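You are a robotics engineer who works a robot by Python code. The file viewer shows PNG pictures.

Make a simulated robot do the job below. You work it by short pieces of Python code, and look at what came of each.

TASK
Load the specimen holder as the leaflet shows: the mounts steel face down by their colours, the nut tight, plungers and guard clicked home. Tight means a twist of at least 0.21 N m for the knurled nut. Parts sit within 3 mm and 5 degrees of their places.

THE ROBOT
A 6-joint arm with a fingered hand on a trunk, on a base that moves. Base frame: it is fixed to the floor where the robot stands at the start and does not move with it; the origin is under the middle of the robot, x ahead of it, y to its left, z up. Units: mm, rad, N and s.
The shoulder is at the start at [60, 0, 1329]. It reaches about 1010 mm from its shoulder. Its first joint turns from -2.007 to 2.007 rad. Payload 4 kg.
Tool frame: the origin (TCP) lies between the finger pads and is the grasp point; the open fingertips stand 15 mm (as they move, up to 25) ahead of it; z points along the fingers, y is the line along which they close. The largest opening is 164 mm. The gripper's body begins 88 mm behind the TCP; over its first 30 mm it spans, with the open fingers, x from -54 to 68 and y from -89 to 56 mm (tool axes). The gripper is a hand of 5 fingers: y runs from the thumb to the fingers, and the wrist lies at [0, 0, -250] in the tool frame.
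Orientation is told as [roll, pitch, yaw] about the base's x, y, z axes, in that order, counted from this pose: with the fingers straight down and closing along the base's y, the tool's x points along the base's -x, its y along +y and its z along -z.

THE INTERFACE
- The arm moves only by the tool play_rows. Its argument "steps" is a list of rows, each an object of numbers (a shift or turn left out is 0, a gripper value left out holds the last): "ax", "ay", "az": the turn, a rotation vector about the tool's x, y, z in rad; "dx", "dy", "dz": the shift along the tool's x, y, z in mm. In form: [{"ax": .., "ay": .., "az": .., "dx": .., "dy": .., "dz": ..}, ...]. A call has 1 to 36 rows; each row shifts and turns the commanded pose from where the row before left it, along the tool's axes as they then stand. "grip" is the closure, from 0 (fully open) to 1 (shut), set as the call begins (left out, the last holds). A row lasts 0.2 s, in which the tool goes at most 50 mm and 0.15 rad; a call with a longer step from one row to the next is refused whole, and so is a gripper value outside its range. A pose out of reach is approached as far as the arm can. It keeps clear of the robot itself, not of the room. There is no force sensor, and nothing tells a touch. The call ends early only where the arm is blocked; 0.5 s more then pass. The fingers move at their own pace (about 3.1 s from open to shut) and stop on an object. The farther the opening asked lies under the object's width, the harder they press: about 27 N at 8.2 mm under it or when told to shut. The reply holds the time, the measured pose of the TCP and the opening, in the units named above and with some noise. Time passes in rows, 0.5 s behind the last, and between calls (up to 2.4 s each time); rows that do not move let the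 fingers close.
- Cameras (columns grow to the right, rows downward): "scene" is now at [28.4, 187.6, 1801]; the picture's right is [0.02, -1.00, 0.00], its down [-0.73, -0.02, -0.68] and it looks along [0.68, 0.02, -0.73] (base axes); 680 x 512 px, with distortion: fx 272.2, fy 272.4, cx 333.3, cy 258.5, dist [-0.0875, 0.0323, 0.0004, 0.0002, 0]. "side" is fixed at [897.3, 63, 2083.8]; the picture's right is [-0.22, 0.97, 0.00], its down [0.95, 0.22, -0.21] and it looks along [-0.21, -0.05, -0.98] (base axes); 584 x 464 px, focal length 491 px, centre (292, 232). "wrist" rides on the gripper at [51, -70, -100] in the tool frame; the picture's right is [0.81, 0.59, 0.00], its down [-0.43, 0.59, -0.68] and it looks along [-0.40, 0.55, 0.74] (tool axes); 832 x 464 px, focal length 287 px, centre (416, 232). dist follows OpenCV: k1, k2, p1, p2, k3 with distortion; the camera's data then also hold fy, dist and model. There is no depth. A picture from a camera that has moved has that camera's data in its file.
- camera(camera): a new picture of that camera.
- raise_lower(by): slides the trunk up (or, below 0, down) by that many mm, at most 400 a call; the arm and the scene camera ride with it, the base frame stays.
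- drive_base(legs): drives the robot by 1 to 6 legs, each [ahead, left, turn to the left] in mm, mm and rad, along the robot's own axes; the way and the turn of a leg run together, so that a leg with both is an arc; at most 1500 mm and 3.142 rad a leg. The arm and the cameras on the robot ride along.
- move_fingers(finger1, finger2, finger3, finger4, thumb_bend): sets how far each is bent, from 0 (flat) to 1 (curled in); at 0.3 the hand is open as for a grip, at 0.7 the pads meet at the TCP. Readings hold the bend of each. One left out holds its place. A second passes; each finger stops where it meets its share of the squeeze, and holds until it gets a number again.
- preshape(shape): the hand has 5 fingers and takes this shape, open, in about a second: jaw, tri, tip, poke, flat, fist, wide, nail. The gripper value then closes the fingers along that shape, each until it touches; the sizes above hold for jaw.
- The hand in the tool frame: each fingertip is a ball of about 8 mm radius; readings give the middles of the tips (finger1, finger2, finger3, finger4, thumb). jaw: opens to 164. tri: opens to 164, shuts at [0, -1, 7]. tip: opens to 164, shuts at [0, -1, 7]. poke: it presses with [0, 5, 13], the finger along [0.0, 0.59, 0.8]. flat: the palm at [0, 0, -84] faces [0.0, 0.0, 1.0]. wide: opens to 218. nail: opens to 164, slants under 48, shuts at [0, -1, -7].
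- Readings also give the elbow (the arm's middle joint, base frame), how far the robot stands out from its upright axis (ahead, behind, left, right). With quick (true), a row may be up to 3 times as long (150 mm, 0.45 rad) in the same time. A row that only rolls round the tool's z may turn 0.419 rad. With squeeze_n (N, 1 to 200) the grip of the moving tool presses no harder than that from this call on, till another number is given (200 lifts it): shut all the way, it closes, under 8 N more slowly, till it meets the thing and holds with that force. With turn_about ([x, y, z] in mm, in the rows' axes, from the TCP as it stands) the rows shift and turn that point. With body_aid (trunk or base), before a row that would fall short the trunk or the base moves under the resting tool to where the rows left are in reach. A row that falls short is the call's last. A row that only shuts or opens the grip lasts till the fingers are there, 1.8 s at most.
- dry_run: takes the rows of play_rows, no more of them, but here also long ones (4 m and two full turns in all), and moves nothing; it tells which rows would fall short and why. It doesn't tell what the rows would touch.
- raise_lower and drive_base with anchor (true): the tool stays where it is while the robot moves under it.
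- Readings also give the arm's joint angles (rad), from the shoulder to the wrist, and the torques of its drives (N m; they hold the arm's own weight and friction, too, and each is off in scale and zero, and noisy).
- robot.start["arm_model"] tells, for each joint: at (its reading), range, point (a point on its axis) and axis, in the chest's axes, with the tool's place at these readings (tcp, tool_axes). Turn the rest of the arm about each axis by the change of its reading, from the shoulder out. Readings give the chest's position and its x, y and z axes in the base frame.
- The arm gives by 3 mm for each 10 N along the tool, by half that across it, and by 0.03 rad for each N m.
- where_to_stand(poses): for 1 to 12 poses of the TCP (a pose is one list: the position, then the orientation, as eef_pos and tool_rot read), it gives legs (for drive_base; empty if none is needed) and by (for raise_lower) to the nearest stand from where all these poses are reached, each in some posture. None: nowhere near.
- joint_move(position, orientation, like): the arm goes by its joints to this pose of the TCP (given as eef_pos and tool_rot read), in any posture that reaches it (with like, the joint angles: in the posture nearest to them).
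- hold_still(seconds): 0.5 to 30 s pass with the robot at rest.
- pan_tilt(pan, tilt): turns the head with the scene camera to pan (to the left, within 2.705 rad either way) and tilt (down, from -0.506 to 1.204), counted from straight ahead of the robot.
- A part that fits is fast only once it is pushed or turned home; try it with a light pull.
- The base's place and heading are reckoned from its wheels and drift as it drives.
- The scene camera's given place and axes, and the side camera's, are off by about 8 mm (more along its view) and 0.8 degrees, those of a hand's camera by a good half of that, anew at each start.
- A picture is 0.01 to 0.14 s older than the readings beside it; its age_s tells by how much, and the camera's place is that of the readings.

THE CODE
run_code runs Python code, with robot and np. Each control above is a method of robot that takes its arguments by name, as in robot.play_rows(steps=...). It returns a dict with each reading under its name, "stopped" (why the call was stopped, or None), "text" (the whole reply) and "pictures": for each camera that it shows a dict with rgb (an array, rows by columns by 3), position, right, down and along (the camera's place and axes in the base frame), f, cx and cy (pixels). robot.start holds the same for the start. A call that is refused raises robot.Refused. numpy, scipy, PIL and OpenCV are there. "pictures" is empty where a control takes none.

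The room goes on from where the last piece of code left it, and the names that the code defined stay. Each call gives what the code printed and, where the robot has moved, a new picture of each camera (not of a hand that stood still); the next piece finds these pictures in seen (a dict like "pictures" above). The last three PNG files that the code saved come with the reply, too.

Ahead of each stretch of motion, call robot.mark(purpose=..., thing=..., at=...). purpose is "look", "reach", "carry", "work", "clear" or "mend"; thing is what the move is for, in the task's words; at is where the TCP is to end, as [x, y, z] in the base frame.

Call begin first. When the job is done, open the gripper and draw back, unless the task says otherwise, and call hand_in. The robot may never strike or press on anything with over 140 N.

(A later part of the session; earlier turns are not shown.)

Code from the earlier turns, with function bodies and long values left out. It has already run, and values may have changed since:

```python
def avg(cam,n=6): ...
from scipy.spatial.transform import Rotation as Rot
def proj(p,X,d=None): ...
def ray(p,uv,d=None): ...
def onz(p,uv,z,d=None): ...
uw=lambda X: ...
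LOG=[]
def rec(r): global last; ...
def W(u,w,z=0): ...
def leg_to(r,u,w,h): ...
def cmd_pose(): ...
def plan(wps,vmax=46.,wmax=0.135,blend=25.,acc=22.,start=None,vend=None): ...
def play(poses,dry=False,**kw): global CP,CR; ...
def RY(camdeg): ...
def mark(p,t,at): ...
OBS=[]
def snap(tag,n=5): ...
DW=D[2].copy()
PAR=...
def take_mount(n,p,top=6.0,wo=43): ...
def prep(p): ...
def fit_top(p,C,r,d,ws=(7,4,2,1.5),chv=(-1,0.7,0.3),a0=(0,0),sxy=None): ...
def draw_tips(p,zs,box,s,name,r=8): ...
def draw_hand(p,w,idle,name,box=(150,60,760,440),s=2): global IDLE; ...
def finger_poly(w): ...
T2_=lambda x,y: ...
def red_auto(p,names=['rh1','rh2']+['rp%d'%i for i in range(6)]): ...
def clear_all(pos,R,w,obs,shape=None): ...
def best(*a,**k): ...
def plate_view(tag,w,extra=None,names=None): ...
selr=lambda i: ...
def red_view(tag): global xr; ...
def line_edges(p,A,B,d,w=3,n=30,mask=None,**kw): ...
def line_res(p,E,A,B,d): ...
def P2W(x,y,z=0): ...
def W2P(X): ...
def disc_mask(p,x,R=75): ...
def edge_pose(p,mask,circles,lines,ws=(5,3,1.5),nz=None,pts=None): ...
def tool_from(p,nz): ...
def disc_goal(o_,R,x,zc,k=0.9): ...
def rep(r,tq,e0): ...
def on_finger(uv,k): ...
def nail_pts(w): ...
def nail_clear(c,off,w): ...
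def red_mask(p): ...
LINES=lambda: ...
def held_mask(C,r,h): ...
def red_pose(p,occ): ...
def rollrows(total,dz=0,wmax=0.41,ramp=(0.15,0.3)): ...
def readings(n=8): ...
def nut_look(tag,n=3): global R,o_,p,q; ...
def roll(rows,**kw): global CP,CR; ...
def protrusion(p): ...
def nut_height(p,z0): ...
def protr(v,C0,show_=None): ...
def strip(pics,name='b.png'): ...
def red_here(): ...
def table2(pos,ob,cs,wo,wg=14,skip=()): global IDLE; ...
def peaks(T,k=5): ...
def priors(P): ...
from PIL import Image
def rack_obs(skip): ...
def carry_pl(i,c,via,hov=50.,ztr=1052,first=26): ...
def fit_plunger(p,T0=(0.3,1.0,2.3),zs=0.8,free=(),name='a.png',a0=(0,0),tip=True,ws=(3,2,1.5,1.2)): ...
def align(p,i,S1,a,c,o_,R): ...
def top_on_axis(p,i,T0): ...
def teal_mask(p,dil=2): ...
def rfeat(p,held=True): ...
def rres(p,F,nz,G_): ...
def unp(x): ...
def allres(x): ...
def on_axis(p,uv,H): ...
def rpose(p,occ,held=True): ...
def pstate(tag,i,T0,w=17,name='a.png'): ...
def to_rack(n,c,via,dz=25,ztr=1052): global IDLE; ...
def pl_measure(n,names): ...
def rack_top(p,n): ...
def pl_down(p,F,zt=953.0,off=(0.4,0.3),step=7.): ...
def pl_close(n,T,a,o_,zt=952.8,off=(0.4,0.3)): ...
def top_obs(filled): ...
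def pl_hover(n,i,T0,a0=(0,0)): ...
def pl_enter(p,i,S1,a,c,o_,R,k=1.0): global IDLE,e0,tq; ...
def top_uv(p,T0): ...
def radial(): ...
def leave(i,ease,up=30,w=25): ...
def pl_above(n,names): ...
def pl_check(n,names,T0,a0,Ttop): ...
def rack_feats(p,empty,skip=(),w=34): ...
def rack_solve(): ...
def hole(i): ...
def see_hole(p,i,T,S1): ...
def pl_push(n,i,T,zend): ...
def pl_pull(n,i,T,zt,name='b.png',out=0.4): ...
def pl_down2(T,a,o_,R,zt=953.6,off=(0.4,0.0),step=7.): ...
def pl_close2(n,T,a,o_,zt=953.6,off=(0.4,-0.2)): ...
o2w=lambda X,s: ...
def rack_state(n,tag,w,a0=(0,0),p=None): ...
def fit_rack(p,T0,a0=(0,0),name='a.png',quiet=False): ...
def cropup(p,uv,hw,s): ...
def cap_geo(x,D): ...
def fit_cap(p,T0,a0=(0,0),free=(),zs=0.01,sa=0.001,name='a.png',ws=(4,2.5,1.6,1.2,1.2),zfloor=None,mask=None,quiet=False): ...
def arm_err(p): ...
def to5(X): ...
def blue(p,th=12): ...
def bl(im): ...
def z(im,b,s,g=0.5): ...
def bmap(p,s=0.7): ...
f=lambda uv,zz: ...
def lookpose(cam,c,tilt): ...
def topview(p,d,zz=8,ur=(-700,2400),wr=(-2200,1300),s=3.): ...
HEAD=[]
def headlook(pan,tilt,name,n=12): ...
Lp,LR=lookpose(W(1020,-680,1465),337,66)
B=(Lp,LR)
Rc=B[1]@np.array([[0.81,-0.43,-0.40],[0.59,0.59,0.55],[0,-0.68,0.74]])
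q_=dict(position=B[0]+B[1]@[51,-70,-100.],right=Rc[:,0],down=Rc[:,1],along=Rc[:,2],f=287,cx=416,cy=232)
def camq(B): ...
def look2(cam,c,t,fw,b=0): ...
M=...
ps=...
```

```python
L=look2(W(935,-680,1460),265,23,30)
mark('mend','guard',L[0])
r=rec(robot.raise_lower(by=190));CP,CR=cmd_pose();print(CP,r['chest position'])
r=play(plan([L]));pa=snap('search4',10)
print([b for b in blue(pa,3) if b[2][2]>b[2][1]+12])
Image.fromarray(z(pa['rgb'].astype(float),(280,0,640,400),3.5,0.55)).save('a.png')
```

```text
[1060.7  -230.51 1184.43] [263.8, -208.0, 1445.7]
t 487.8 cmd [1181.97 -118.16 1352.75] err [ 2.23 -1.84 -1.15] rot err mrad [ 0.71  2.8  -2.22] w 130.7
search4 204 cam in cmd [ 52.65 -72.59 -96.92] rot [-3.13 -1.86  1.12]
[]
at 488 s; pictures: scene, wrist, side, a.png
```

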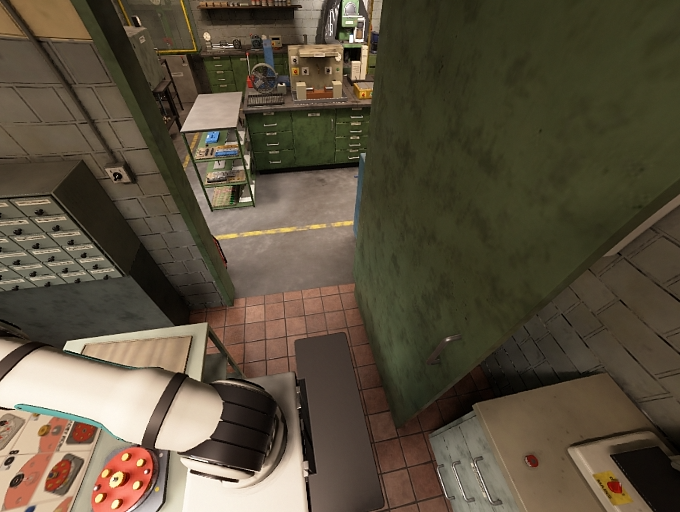

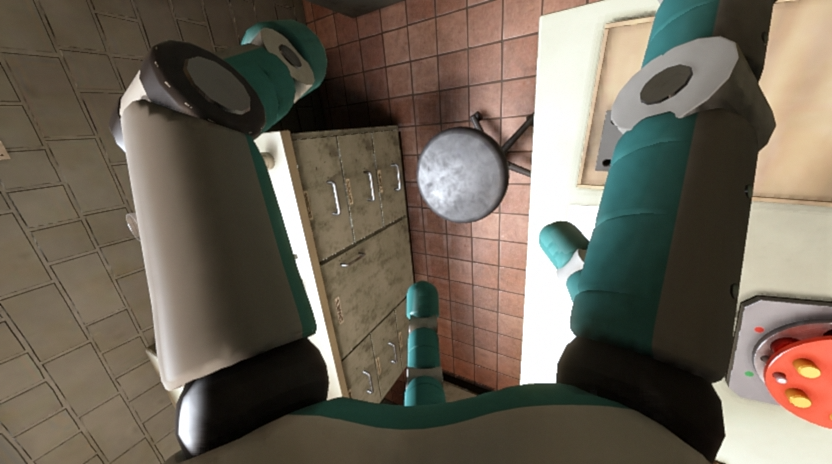

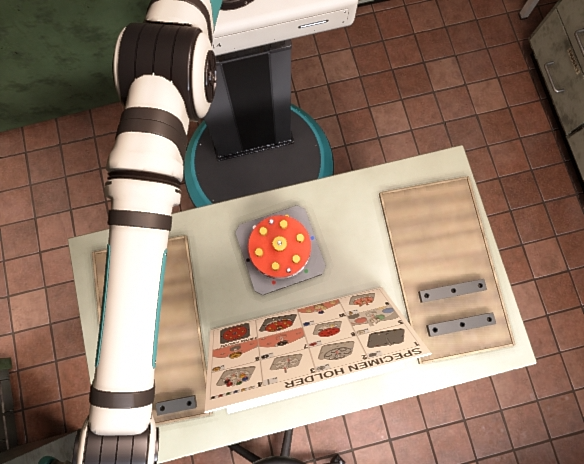

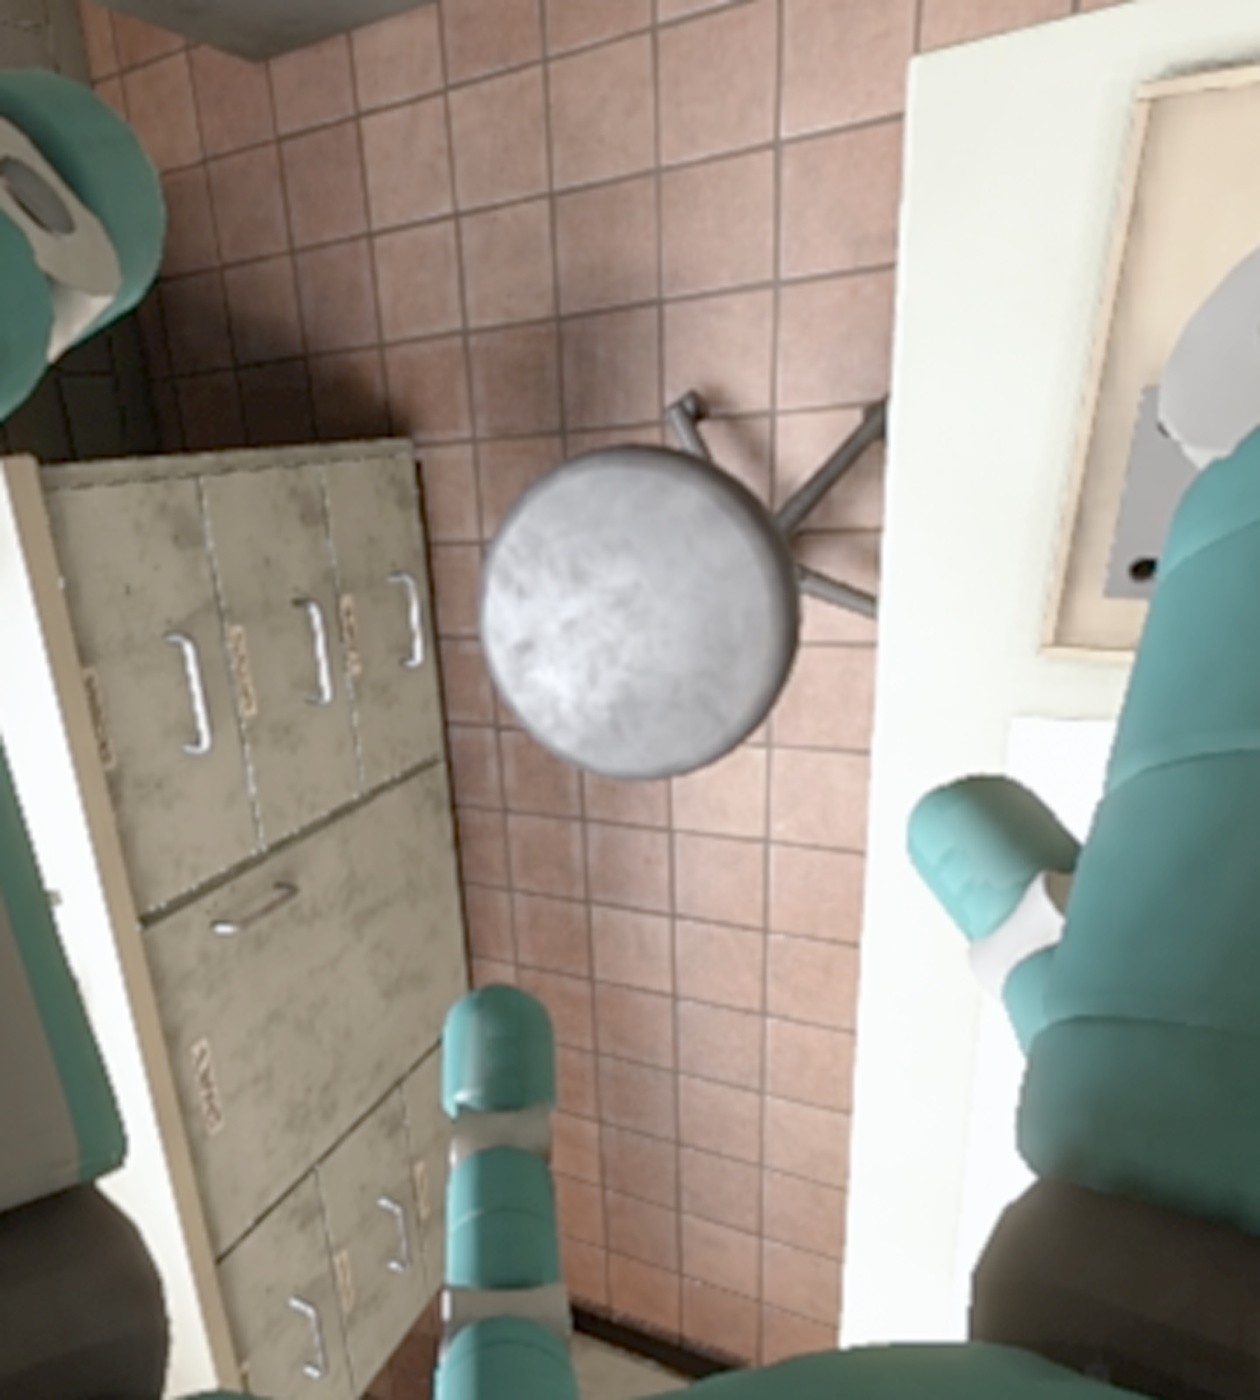

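```python
q0=avg('scene',12);HEAD.append(q0)
Image.fromarray(z(q0['rgb'].astype(float),(180,140,480,512),4,0.55)).save('b.png')
q=headlook(1.9,1.0,'a.png')
```

```text
a.png [  72.6  -14.8 1903.4] [([413.5, 13.5], 30, [38.0, 45.0, 58.0]), ([432.5, 15.5], 30, [36.0, 45.0, 60.0]), ([450.1, 18.7], 33, [41.0, 49.0, 63.0]), ([450.2, 178.2], 31, [42.0, 53.0, 68.0]), ([422.5, 189.0], 35, [45.0, 54.0, 74.0])]
at 491 s; pictures: scene, wrist, side, b.png, a.png
```

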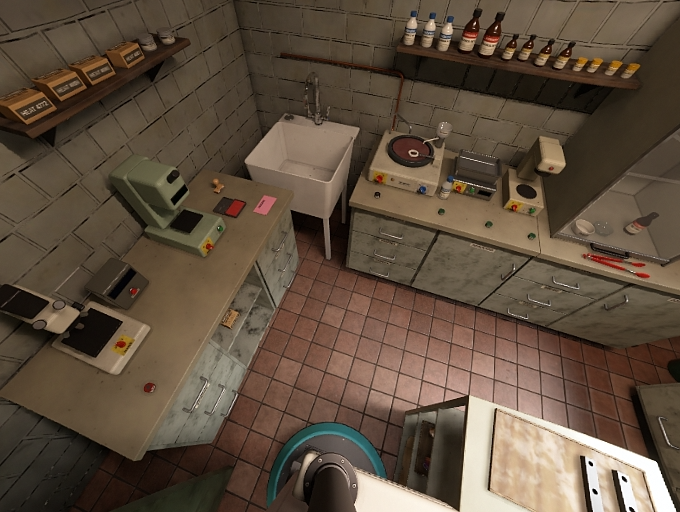

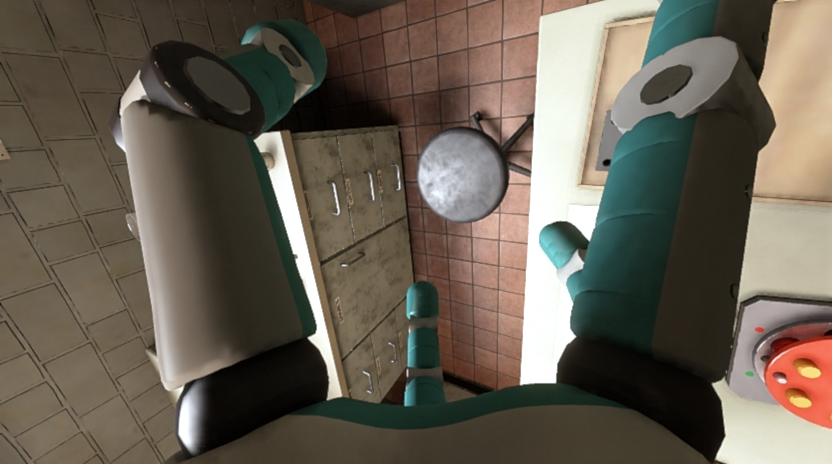

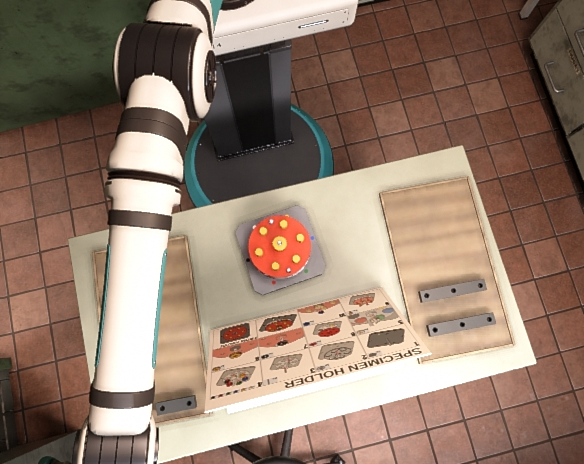

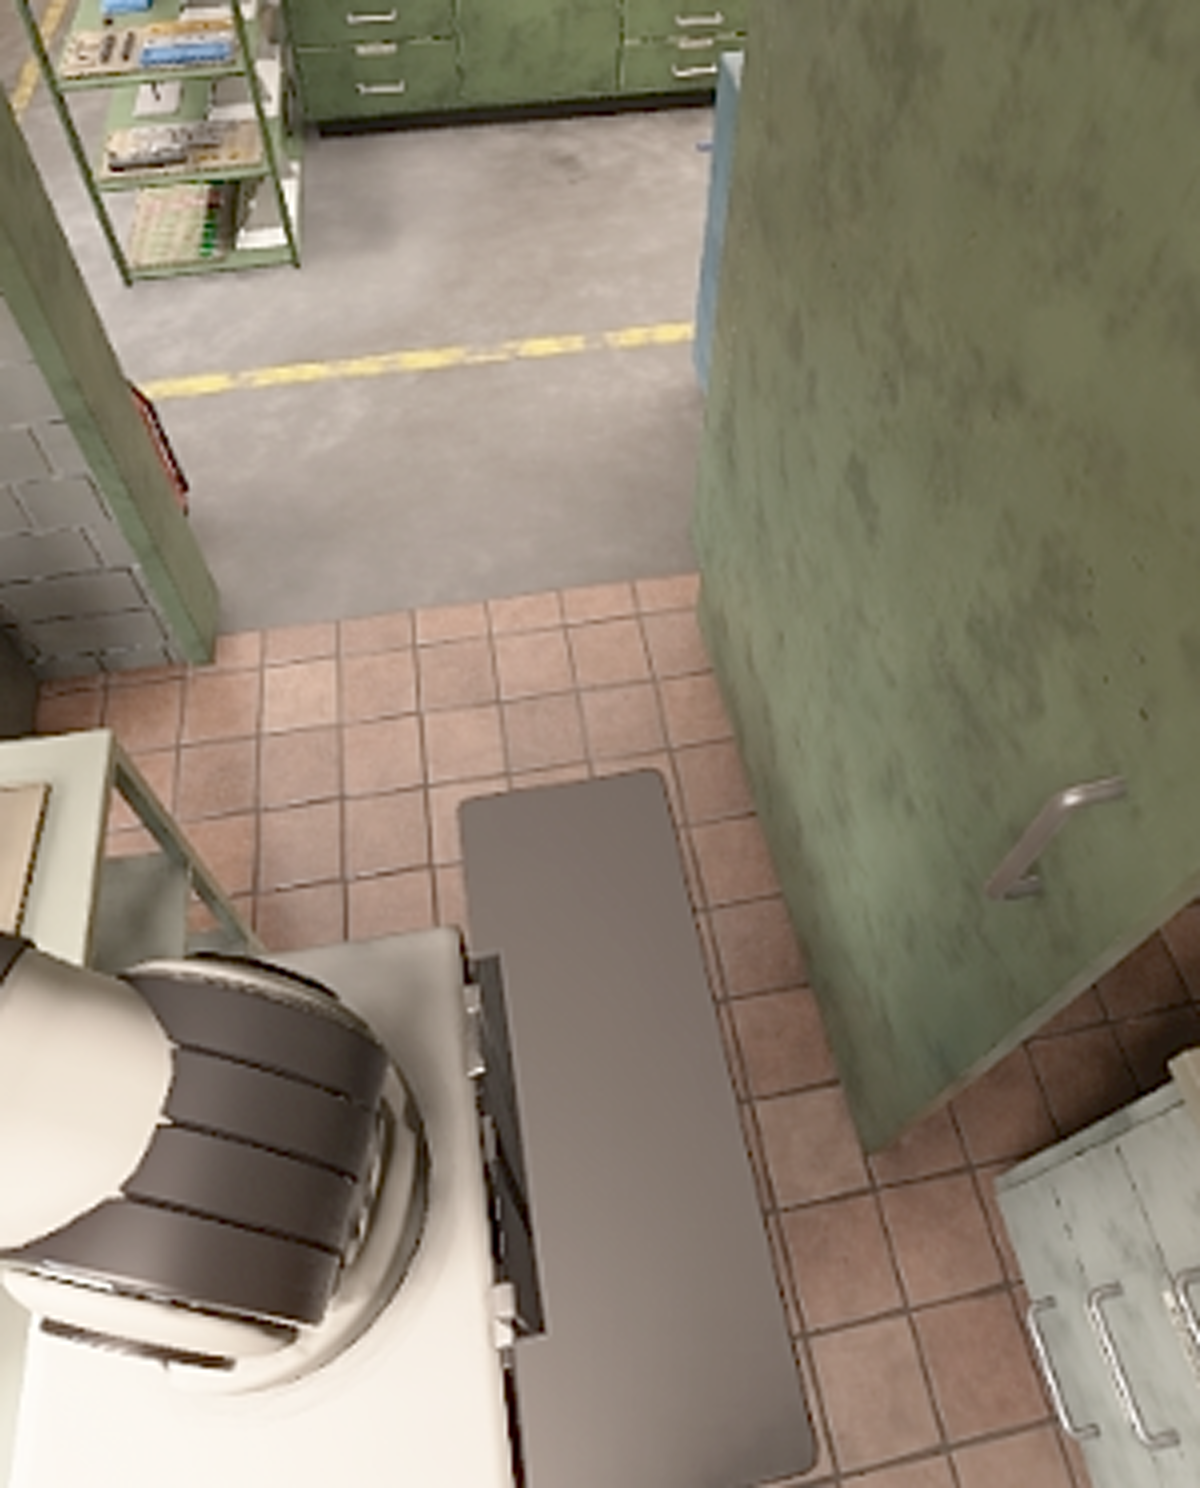

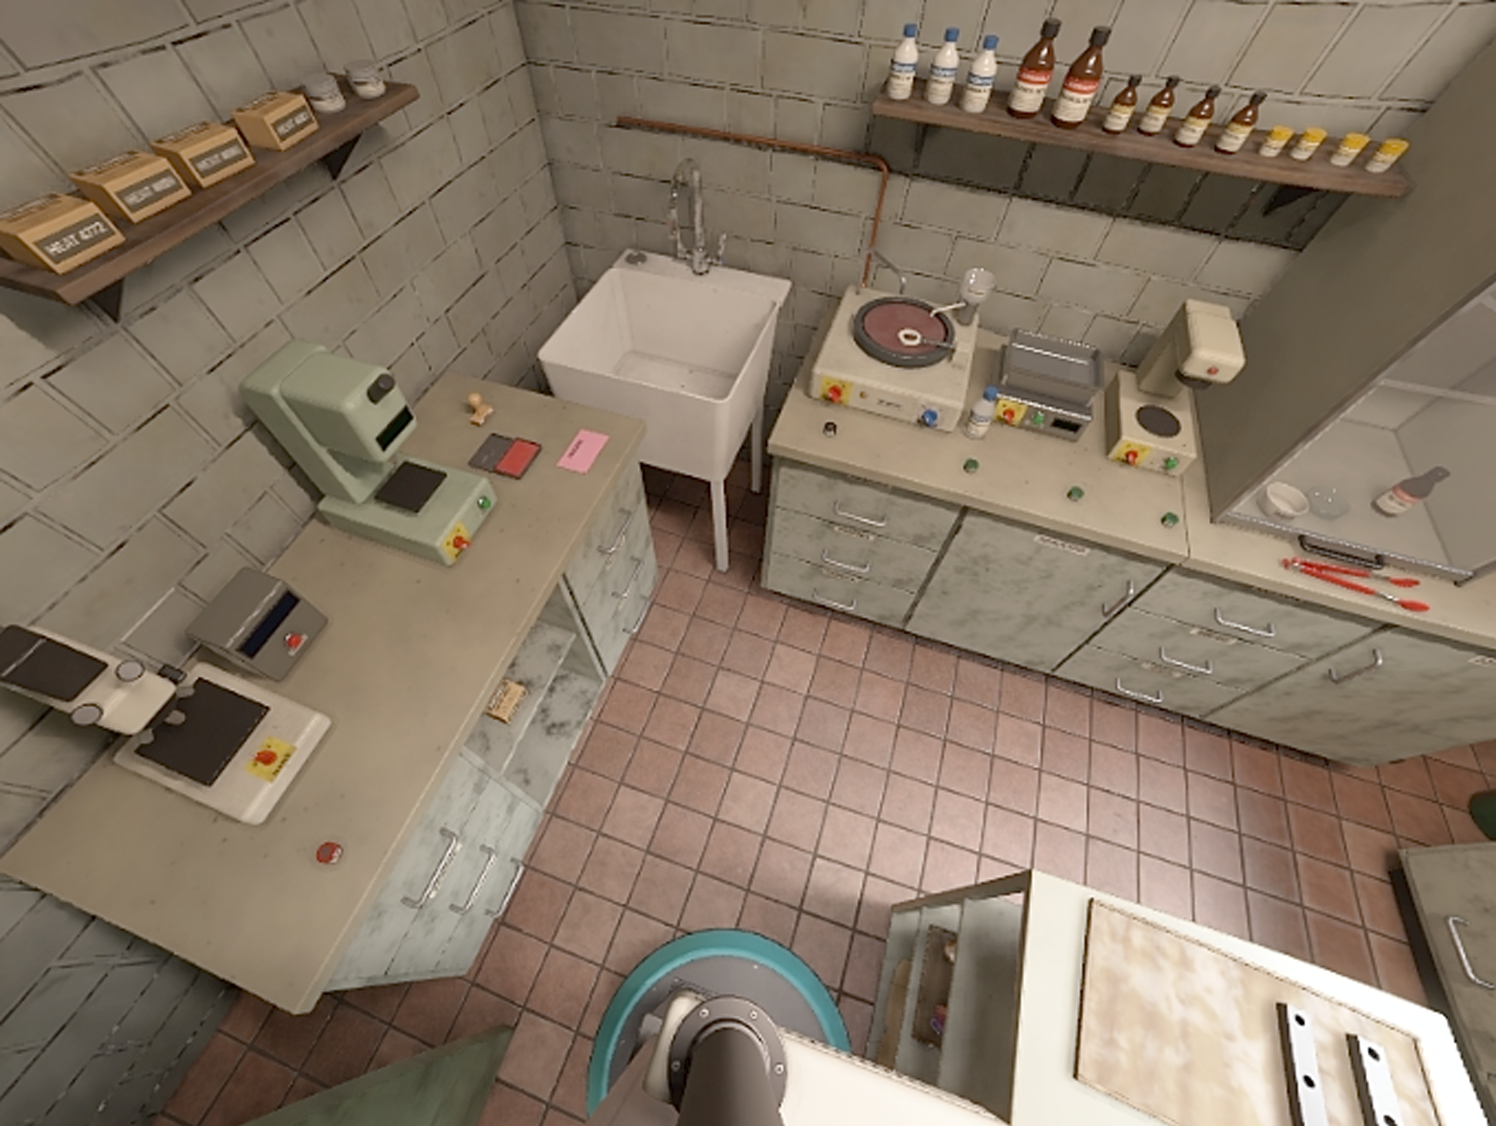

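```python
import json
print(json.dumps(robot.start['arm_model']))
print({k:v for k,v in robot.start.items() if k not in('pictures','text','arm_model')})
print(LOG[-2])
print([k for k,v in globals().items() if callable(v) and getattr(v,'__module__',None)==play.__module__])
```

```text
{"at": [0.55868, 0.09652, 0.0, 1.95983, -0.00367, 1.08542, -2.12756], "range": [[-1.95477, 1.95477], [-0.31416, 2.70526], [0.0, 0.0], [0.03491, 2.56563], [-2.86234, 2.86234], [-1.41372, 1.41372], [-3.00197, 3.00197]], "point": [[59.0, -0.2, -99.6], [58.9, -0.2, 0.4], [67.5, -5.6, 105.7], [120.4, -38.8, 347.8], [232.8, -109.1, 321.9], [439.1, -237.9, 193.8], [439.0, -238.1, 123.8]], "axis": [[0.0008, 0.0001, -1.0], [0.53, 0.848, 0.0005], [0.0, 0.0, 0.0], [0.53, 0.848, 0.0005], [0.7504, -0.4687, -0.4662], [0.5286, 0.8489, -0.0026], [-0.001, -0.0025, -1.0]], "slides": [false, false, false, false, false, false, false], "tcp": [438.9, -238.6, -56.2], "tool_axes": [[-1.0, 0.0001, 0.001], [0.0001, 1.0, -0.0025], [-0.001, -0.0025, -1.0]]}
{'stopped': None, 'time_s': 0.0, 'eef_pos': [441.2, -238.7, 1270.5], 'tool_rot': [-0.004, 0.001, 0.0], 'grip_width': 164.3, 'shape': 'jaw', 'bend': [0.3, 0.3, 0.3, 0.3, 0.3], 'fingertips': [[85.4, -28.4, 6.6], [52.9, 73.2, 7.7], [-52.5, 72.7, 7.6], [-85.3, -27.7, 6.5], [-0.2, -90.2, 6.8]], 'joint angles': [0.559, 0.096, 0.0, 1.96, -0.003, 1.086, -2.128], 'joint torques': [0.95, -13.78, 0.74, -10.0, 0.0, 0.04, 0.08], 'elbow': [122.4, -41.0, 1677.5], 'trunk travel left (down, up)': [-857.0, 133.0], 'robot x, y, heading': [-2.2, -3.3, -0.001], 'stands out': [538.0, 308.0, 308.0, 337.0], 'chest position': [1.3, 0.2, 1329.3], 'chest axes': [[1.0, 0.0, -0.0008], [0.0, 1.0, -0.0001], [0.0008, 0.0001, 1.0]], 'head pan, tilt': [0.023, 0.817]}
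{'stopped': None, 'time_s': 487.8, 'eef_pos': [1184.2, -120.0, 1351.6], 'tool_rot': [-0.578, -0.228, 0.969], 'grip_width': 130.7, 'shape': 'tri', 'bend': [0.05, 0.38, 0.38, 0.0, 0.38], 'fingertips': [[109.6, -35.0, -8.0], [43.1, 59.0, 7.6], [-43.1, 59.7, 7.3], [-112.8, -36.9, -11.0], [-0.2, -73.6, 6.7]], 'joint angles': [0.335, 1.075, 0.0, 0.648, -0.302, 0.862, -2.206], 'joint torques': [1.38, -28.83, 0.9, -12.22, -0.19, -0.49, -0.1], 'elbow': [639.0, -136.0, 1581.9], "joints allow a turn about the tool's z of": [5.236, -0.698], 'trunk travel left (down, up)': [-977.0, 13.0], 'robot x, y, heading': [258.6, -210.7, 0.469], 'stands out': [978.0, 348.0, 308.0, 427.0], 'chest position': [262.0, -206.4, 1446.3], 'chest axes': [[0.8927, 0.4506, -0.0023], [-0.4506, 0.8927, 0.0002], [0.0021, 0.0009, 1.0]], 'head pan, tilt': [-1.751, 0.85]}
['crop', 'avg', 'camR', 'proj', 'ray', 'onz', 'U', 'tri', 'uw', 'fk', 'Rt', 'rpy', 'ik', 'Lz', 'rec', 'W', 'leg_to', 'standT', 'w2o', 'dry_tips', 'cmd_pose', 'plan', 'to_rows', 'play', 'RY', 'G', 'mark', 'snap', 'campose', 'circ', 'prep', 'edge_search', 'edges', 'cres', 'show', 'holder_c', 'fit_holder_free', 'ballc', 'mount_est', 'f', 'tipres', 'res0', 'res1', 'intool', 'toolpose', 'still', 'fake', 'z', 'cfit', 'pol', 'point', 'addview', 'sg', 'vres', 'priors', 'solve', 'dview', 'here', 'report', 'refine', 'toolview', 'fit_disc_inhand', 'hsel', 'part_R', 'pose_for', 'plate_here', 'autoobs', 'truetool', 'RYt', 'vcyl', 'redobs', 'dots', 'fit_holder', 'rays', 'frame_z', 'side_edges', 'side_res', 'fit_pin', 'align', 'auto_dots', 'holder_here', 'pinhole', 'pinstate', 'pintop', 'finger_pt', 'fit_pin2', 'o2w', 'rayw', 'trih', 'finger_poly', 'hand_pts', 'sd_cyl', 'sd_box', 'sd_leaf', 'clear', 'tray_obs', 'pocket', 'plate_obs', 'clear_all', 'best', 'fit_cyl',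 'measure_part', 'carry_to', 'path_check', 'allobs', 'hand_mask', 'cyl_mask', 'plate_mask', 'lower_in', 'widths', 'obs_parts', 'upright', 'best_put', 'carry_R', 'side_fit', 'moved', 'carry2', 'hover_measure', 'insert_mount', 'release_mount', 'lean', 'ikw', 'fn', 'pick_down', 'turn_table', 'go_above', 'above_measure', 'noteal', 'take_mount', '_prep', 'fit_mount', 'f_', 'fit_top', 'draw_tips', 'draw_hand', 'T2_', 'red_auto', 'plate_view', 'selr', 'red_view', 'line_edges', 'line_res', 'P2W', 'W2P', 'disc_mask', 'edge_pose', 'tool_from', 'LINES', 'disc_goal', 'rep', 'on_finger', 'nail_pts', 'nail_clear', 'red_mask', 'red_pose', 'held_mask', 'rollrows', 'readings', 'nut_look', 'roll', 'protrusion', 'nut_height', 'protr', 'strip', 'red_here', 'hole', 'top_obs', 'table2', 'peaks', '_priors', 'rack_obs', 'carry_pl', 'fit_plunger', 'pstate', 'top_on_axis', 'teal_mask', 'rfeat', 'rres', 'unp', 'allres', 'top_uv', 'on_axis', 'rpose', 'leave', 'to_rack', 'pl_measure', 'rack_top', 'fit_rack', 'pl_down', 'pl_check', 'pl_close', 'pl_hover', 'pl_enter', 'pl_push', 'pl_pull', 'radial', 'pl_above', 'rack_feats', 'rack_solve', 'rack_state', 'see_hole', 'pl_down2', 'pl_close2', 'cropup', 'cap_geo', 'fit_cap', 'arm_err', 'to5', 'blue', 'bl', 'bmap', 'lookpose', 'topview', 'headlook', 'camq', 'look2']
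at 491 s; pictures: none, as the robot has not moved
```

```python
P1=OBS[201]
Image.fromarray(z(P1['rgb'].astype(float),(420,100,640,260),7,0.55)).save('a.png')
Image.fromarray(z(robot.start['pictures']['scene']['rgb'].astype(float),(255,270,505,445),6,0.5)).save('b.png')
Image.fromarray(z(OBS[66]['rgb'].astype(float),(290,0,600,300),4,0.55)).save('c.png')
```

```text
at 491 s; pictures: a.png, b.png, c.png
```

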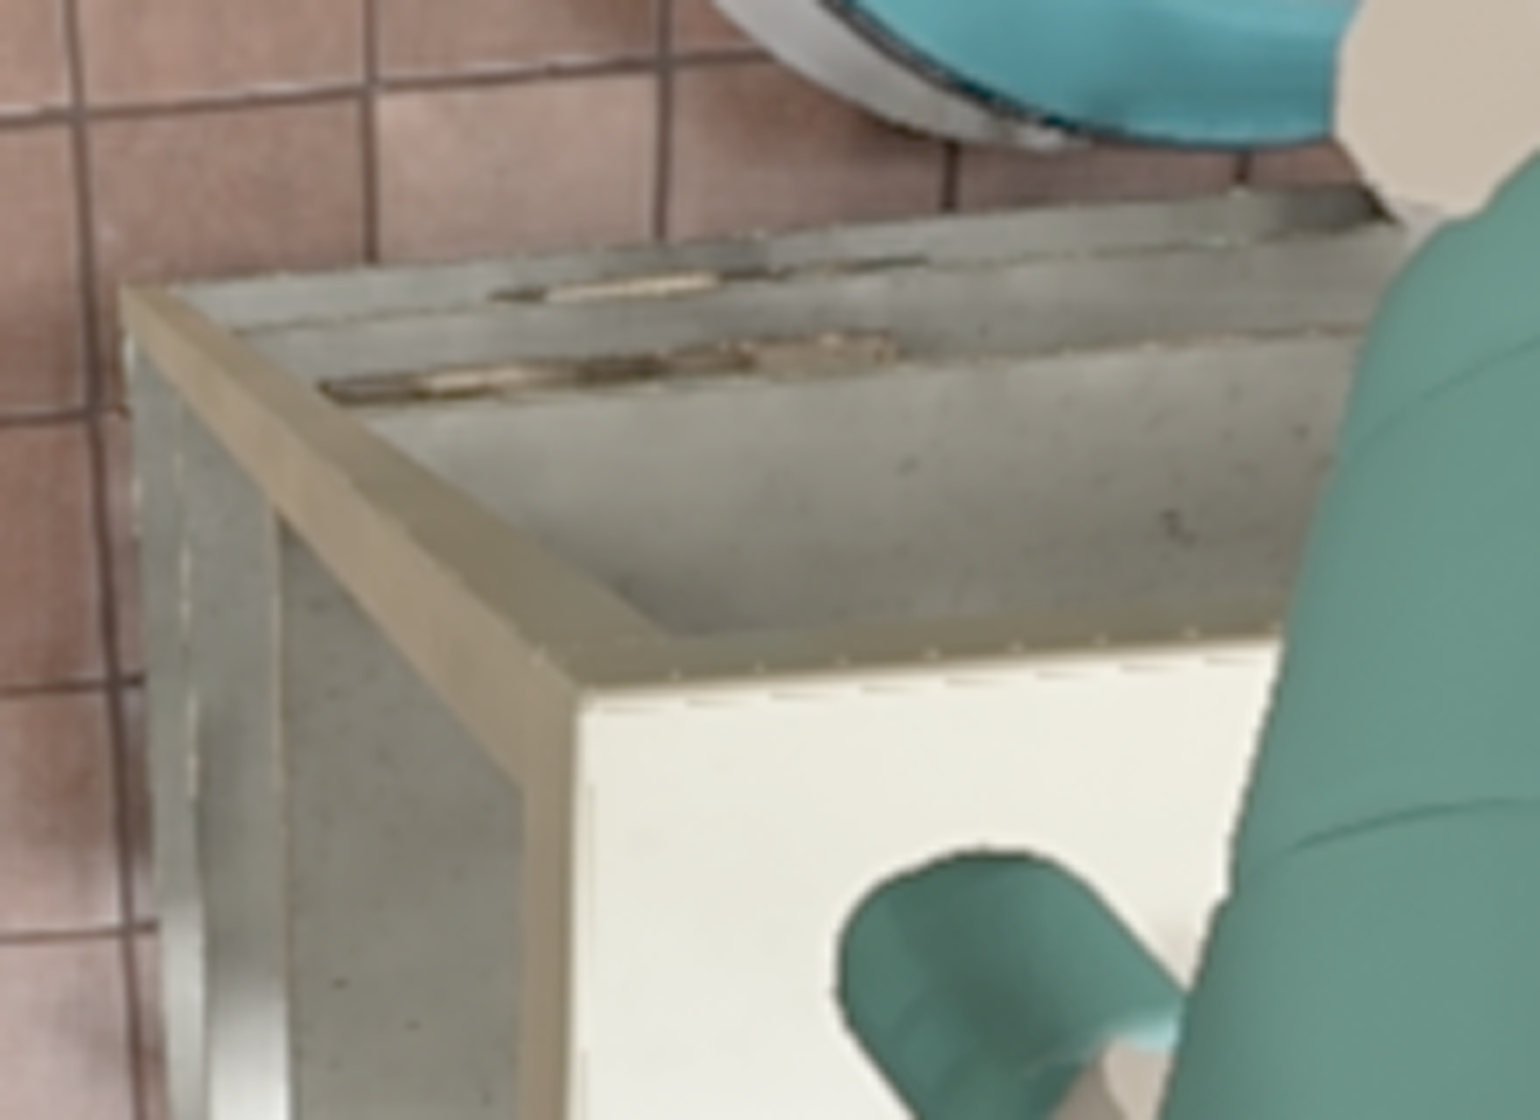

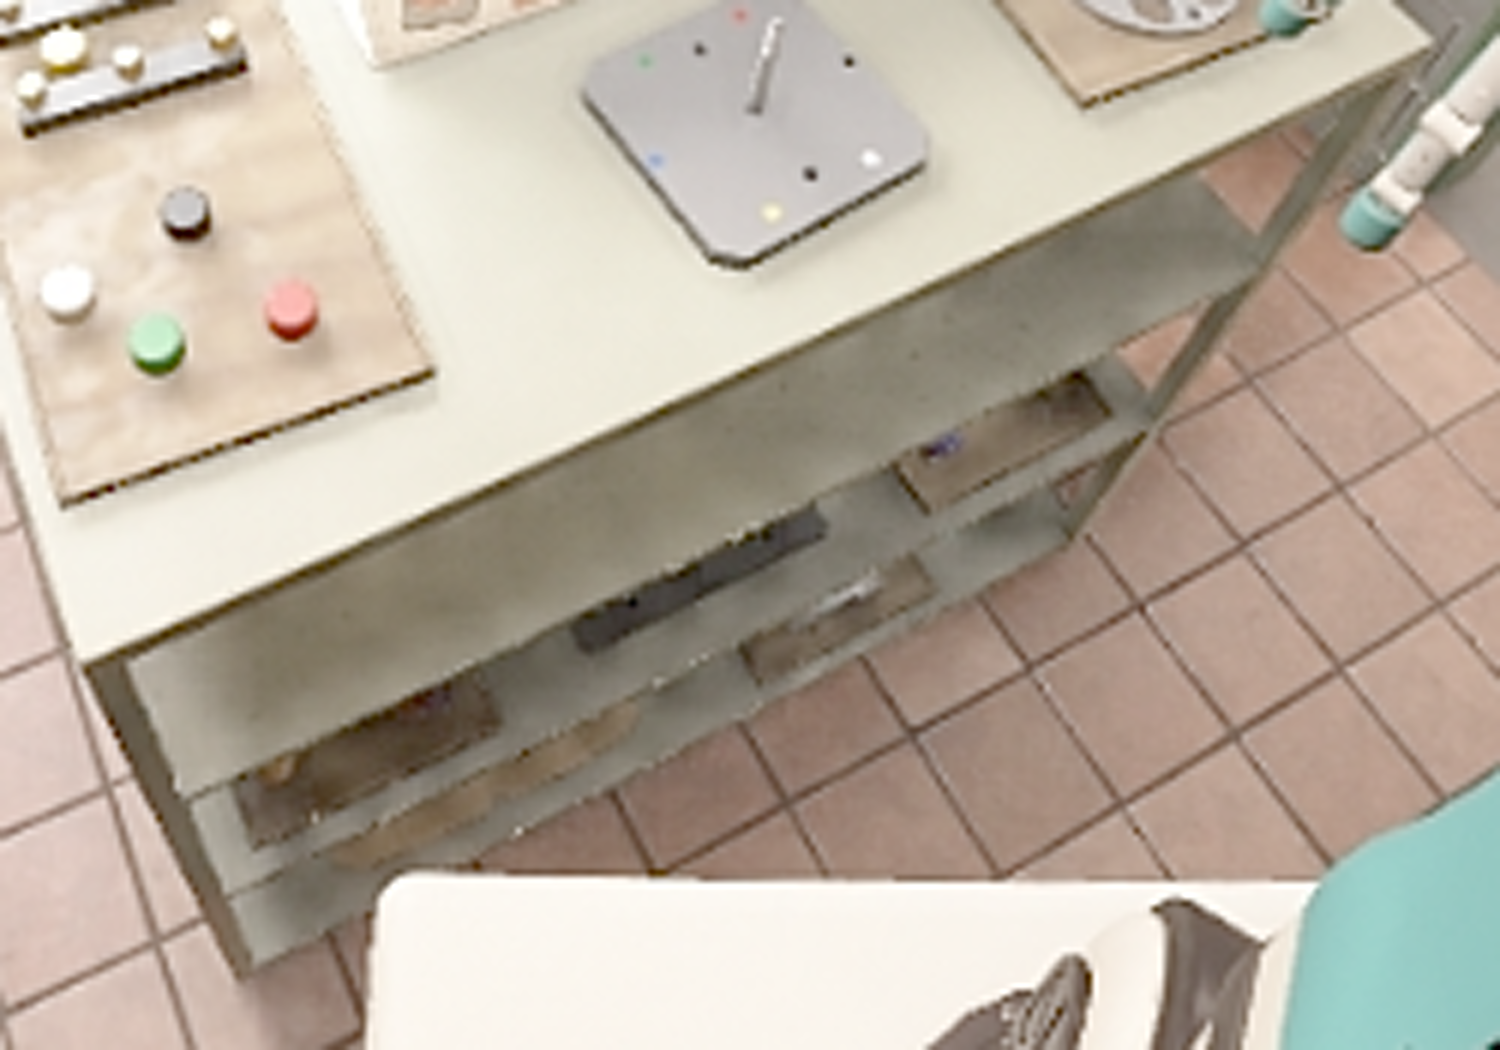

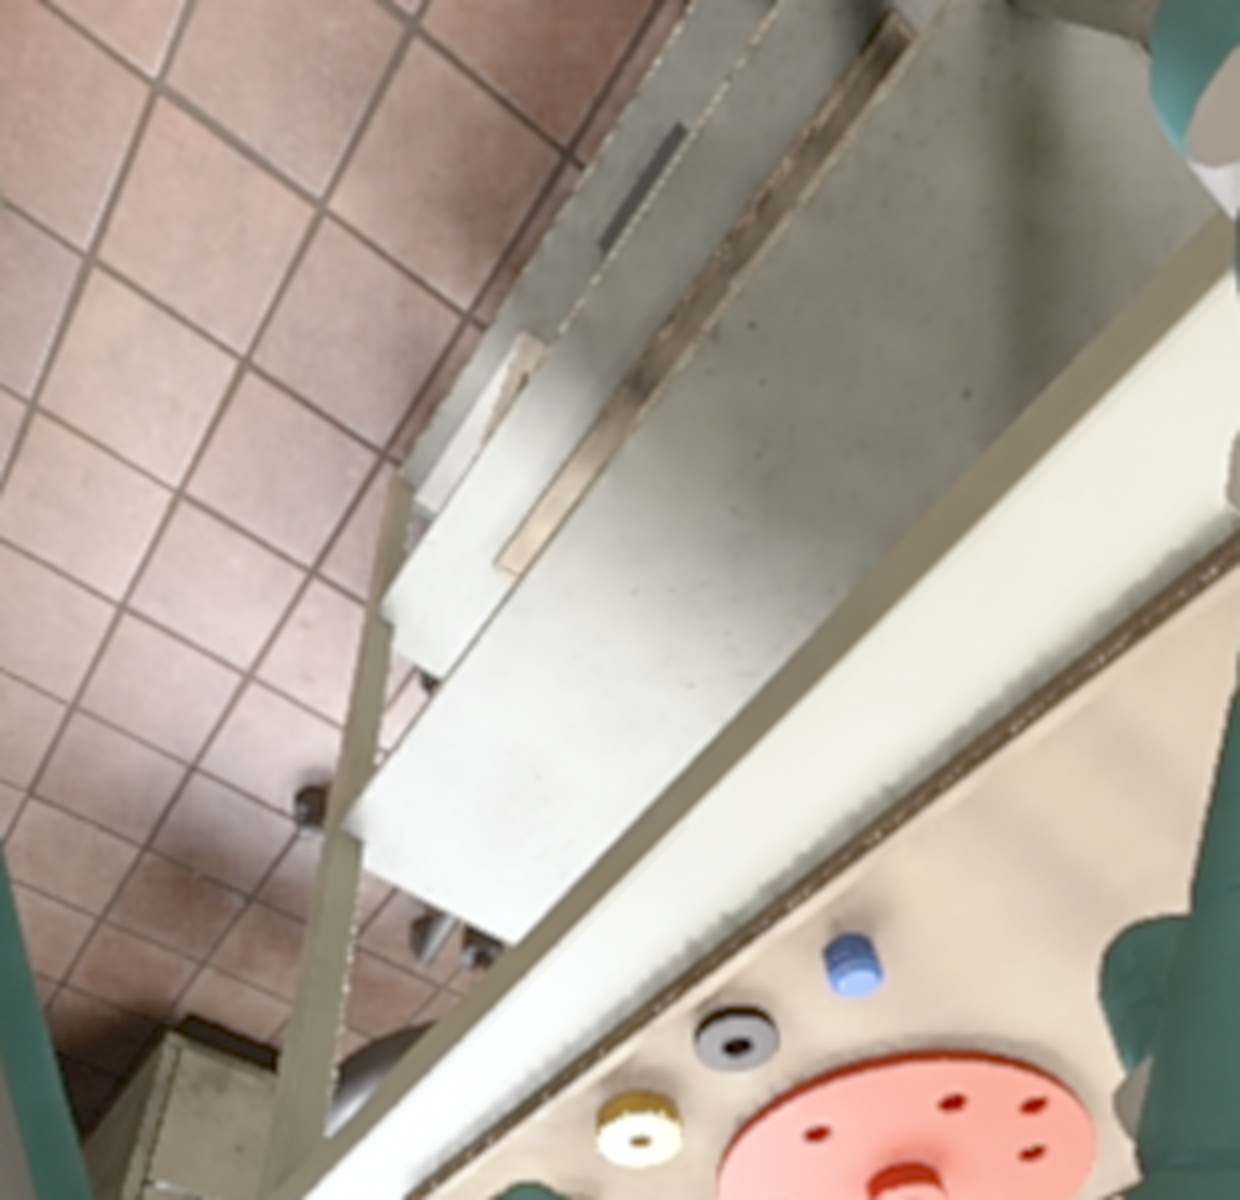

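```python
DC=PAR['DC'];DS=PAR['DS'];print(DC,DS)
st=robot.start['pictures']['scene']
def on_u(p,uv,u,d):
    c,v=ray(p,np.array(uv,float),d);c=uw(c);v=uw(v);return (c+v*(u-c[0])/v[0]).round()
for a in [(88,662),(180,797),(225,895),(243,965),(247,985),(1432,45),(1260,257),(1150,425),(1068,545)]: print(on_u(st,np.array(a)/6+[255,270],472,DC))
hq=HEAD[-1];g=lambda uv,zz=0:uw(onz(hq,np.array(uv)/2.2,zz,DC)).round()
print('rear counter',g((467,975)),g((600,690)),g((655,590)),'top',g((305,1012),900),g((648,418),900))
print('door end',g((515,1028)),'left counter',g((765,590)),g((1345,768)),'back counter',g((1395,860)),'sink leg',g((722,572)))
pa=OBS[204];g2=lambda uv,zz=0:uw(onz(pa,np.array(uv)/3.5+[280,0],zz,DW)).round()
print('back counter',g2((415,440)),g2((470,985)),'cab',g2((262,60)),'stool casters',g2((690,405),20),g2((880,410),20),'seat',g2((640,612),560))
print('head left corner table',g((1030,870),915),g((1445,1012),915))
```

```text
[-3.7  -3.13  7.15 -0.    0.01 -0.01] [ 5.04  0.02 -3.04 -0.    0.01  0.  ]
[472. 197. 902.]
[472. 182. 618.]
[472. 181. 331.]
[472. 191.  71.]
[472. 195. -17.]
[ 472. -819.  895.]
[ 472. -774.  635.]
[ 472. -788.  314.]
[ 472. -797.    9.]
rear counter [-578. -349.    0.] [-585.  517.    0.] [-561.  938.    0.] top [-470. -318.  900.] [-472.  907.  900.]
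door end [-398. -409.    0.] left counter [-178. 1071.    0.] [1842. 1047.    0.] back counter [1918.  789.    0.] sink leg [-354. 1093.    0.]
back counter [1894. -698.    0.] [1899.  313.    0.] cab [ 2099. -1264.     0.] stool casters [1426. -706.   20.] [1178. -676.   20.] seat [1295. -520.  560.]
head left corner table [464. 193. 915.] [1019.  198.  915.]
at 491 s; pictures: none, as the robot has not moved
```

```python
T=(W(290,-770,1320),RY(195))
ps=plan([T]);play(ps,dry=True)
mark('mend','guard',W(102,-545,1320))
r=play(ps)
r=rec(robot.pan_tilt(pan=-0.25,tilt=0.95))
leg=leg_to(r,-50,-80,0.469);print(leg)
r=rec(robot.drive_base(legs=[leg]));CP,CR=cmd_pose();print(uw(CP),r['robot x, y, heading'],r['stands out'])
q=avg('scene',12);HEAD.append(q)
print([b for b in blue(q,3) if b[2][2]>b[2][1]+8])
Image.fromarray(z(q['rgb'].astype(float),(180,200,520,450),4.5,0.5)).save('a.png')
```

```text
18 every row is in reach

t 496.0 cmd [ 606.65 -555.86 1320.  ] err [ 2.05 -0.74  0.5 ] rot err mrad [-0.83 -3.91  3.59] w 130.7
[-185.4523439799506, 224.84143312733795, 0.0]
[ 101.01 -549.89 1320.37] [-11.2, -95.0, 0.467] [308.0, 333.0, 308.0, 583.0]
[([364.5, 257.6], 11, [141.0, 141.0, 156.0]), ([408.9, 309.4], 17, [21.0, 21.0, 31.0])]
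at 501 s; pictures: scene, wrist, side, a.png
```

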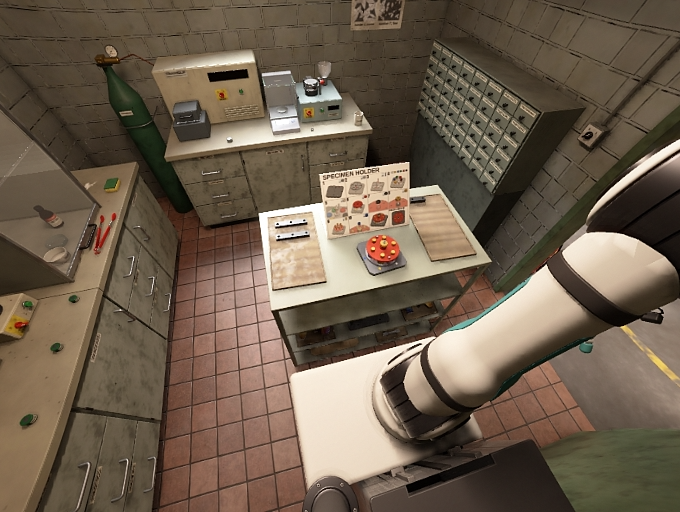

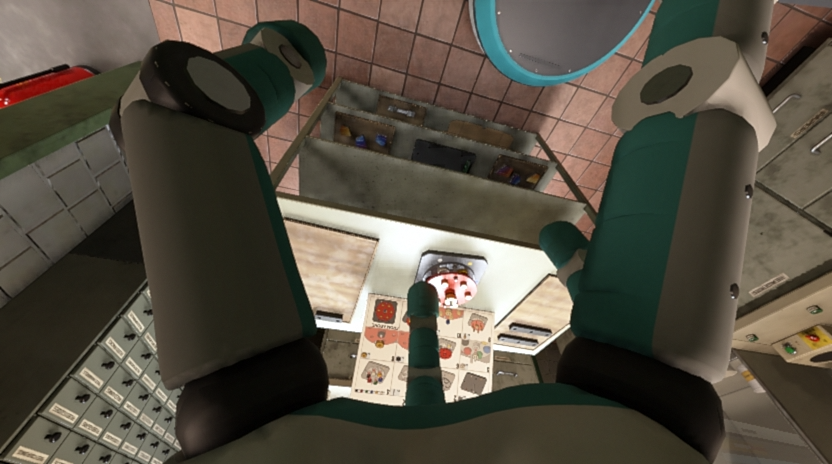

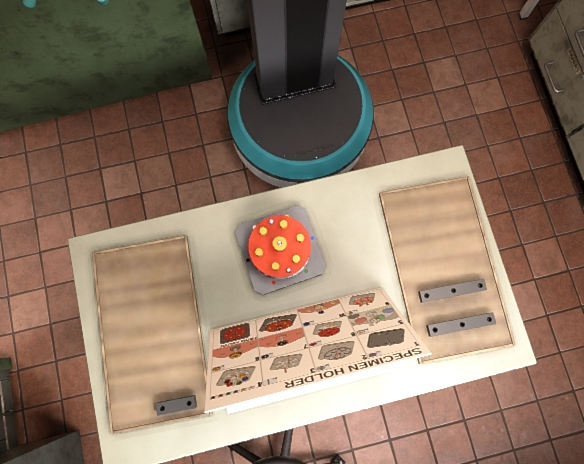

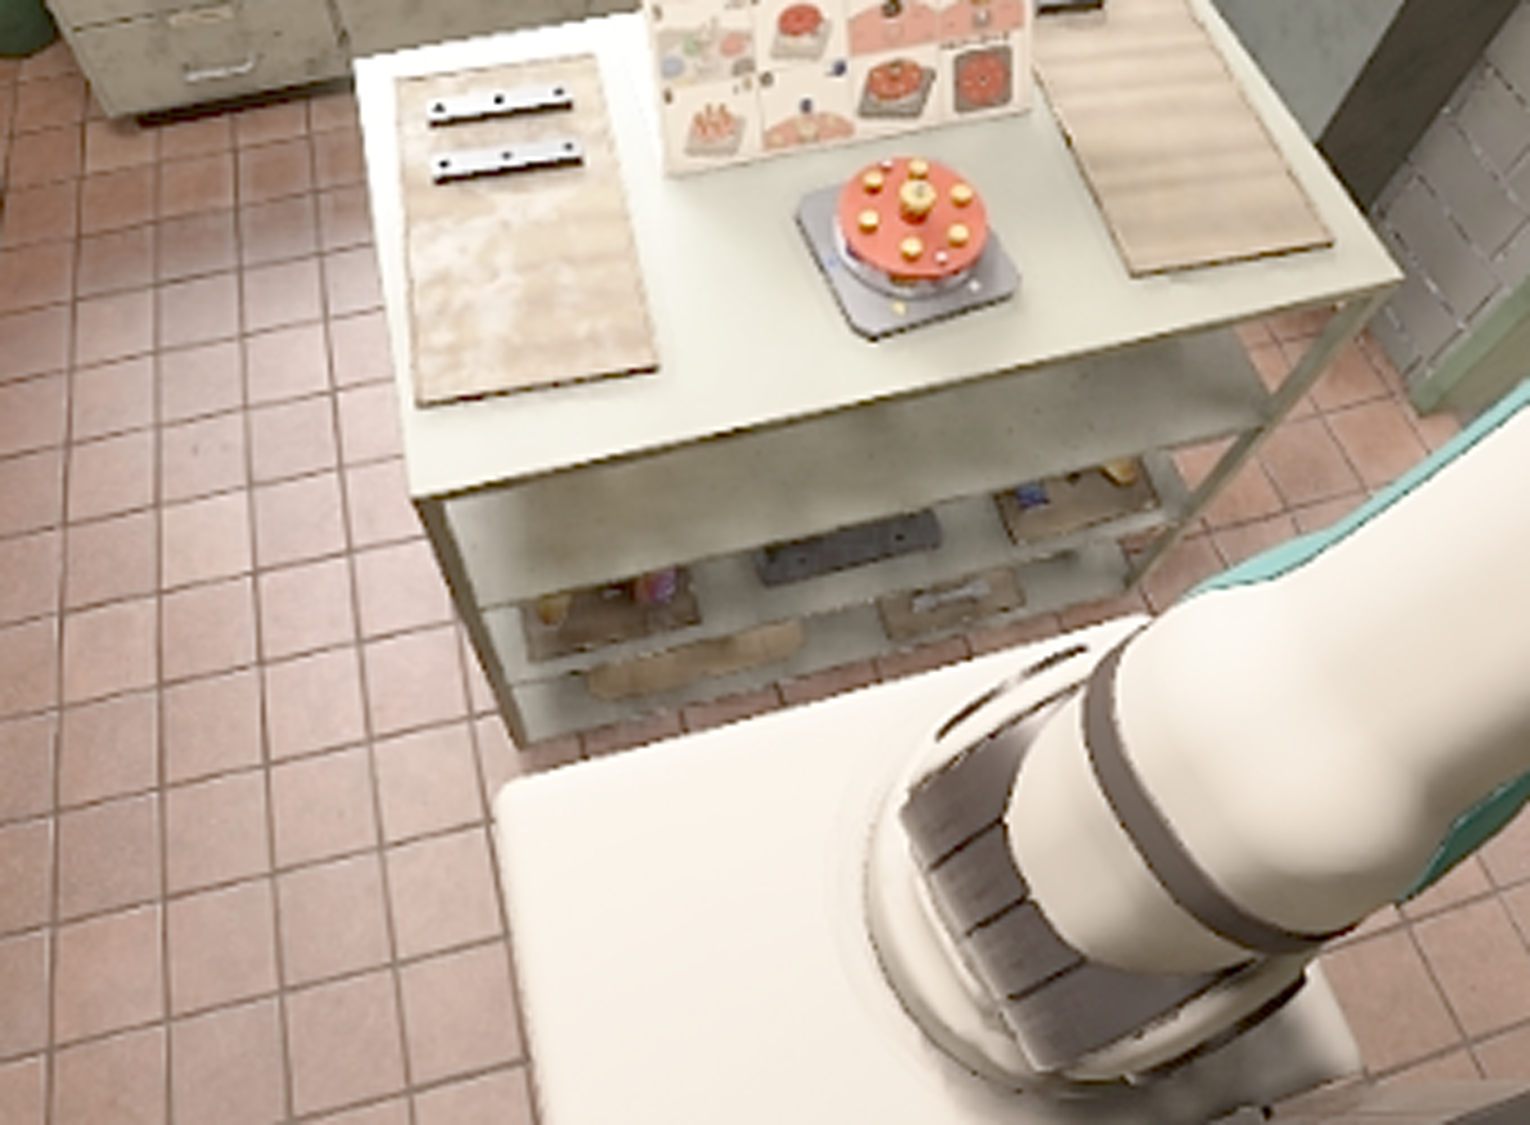

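```python
pa=snap('search5',12)
print([b for b in blue(pa,3) if b[2][2]>b[2][1]+6])
Image.fromarray(z(pa['rgb'].astype(float),(270,50,610,250),4.8,0.45)).save('a.png')
Image.fromarray(z(pa['rgb'].astype(float),(400,230,570,330),8,1.2)).save('b.png')
```

```text
search5 205 cam in cmd [ 49.02 -70.39 -99.77] rot [-1.64 -1.13  0.17]
[([523.6, 48.9], 2617, [69.0, 135.0, 142.0]), ([380.5, 139.9], 94, [40.0, 45.0, 67.0]), ([360.3, 141.0], 91, [38.0, 39.0, 62.0]), ([515.5, 179.9], 54, [24.0, 24.0, 38.0]), ([424.2, 265.5], 202, [184.0, 185.0, 192.0]), ([478.4, 269.7], 215, [216.0, 218.0, 225.0]), ([447.3, 321.7], 3, [58.0, 53.0, 65.0]), ([486.5, 349.4], 17, [145.0, 146.0, 157.0]), ([379.8, 379.6], 5, [75.0, 66.0, 84.0])]
at 501 s; pictures: a.png, b.png
```

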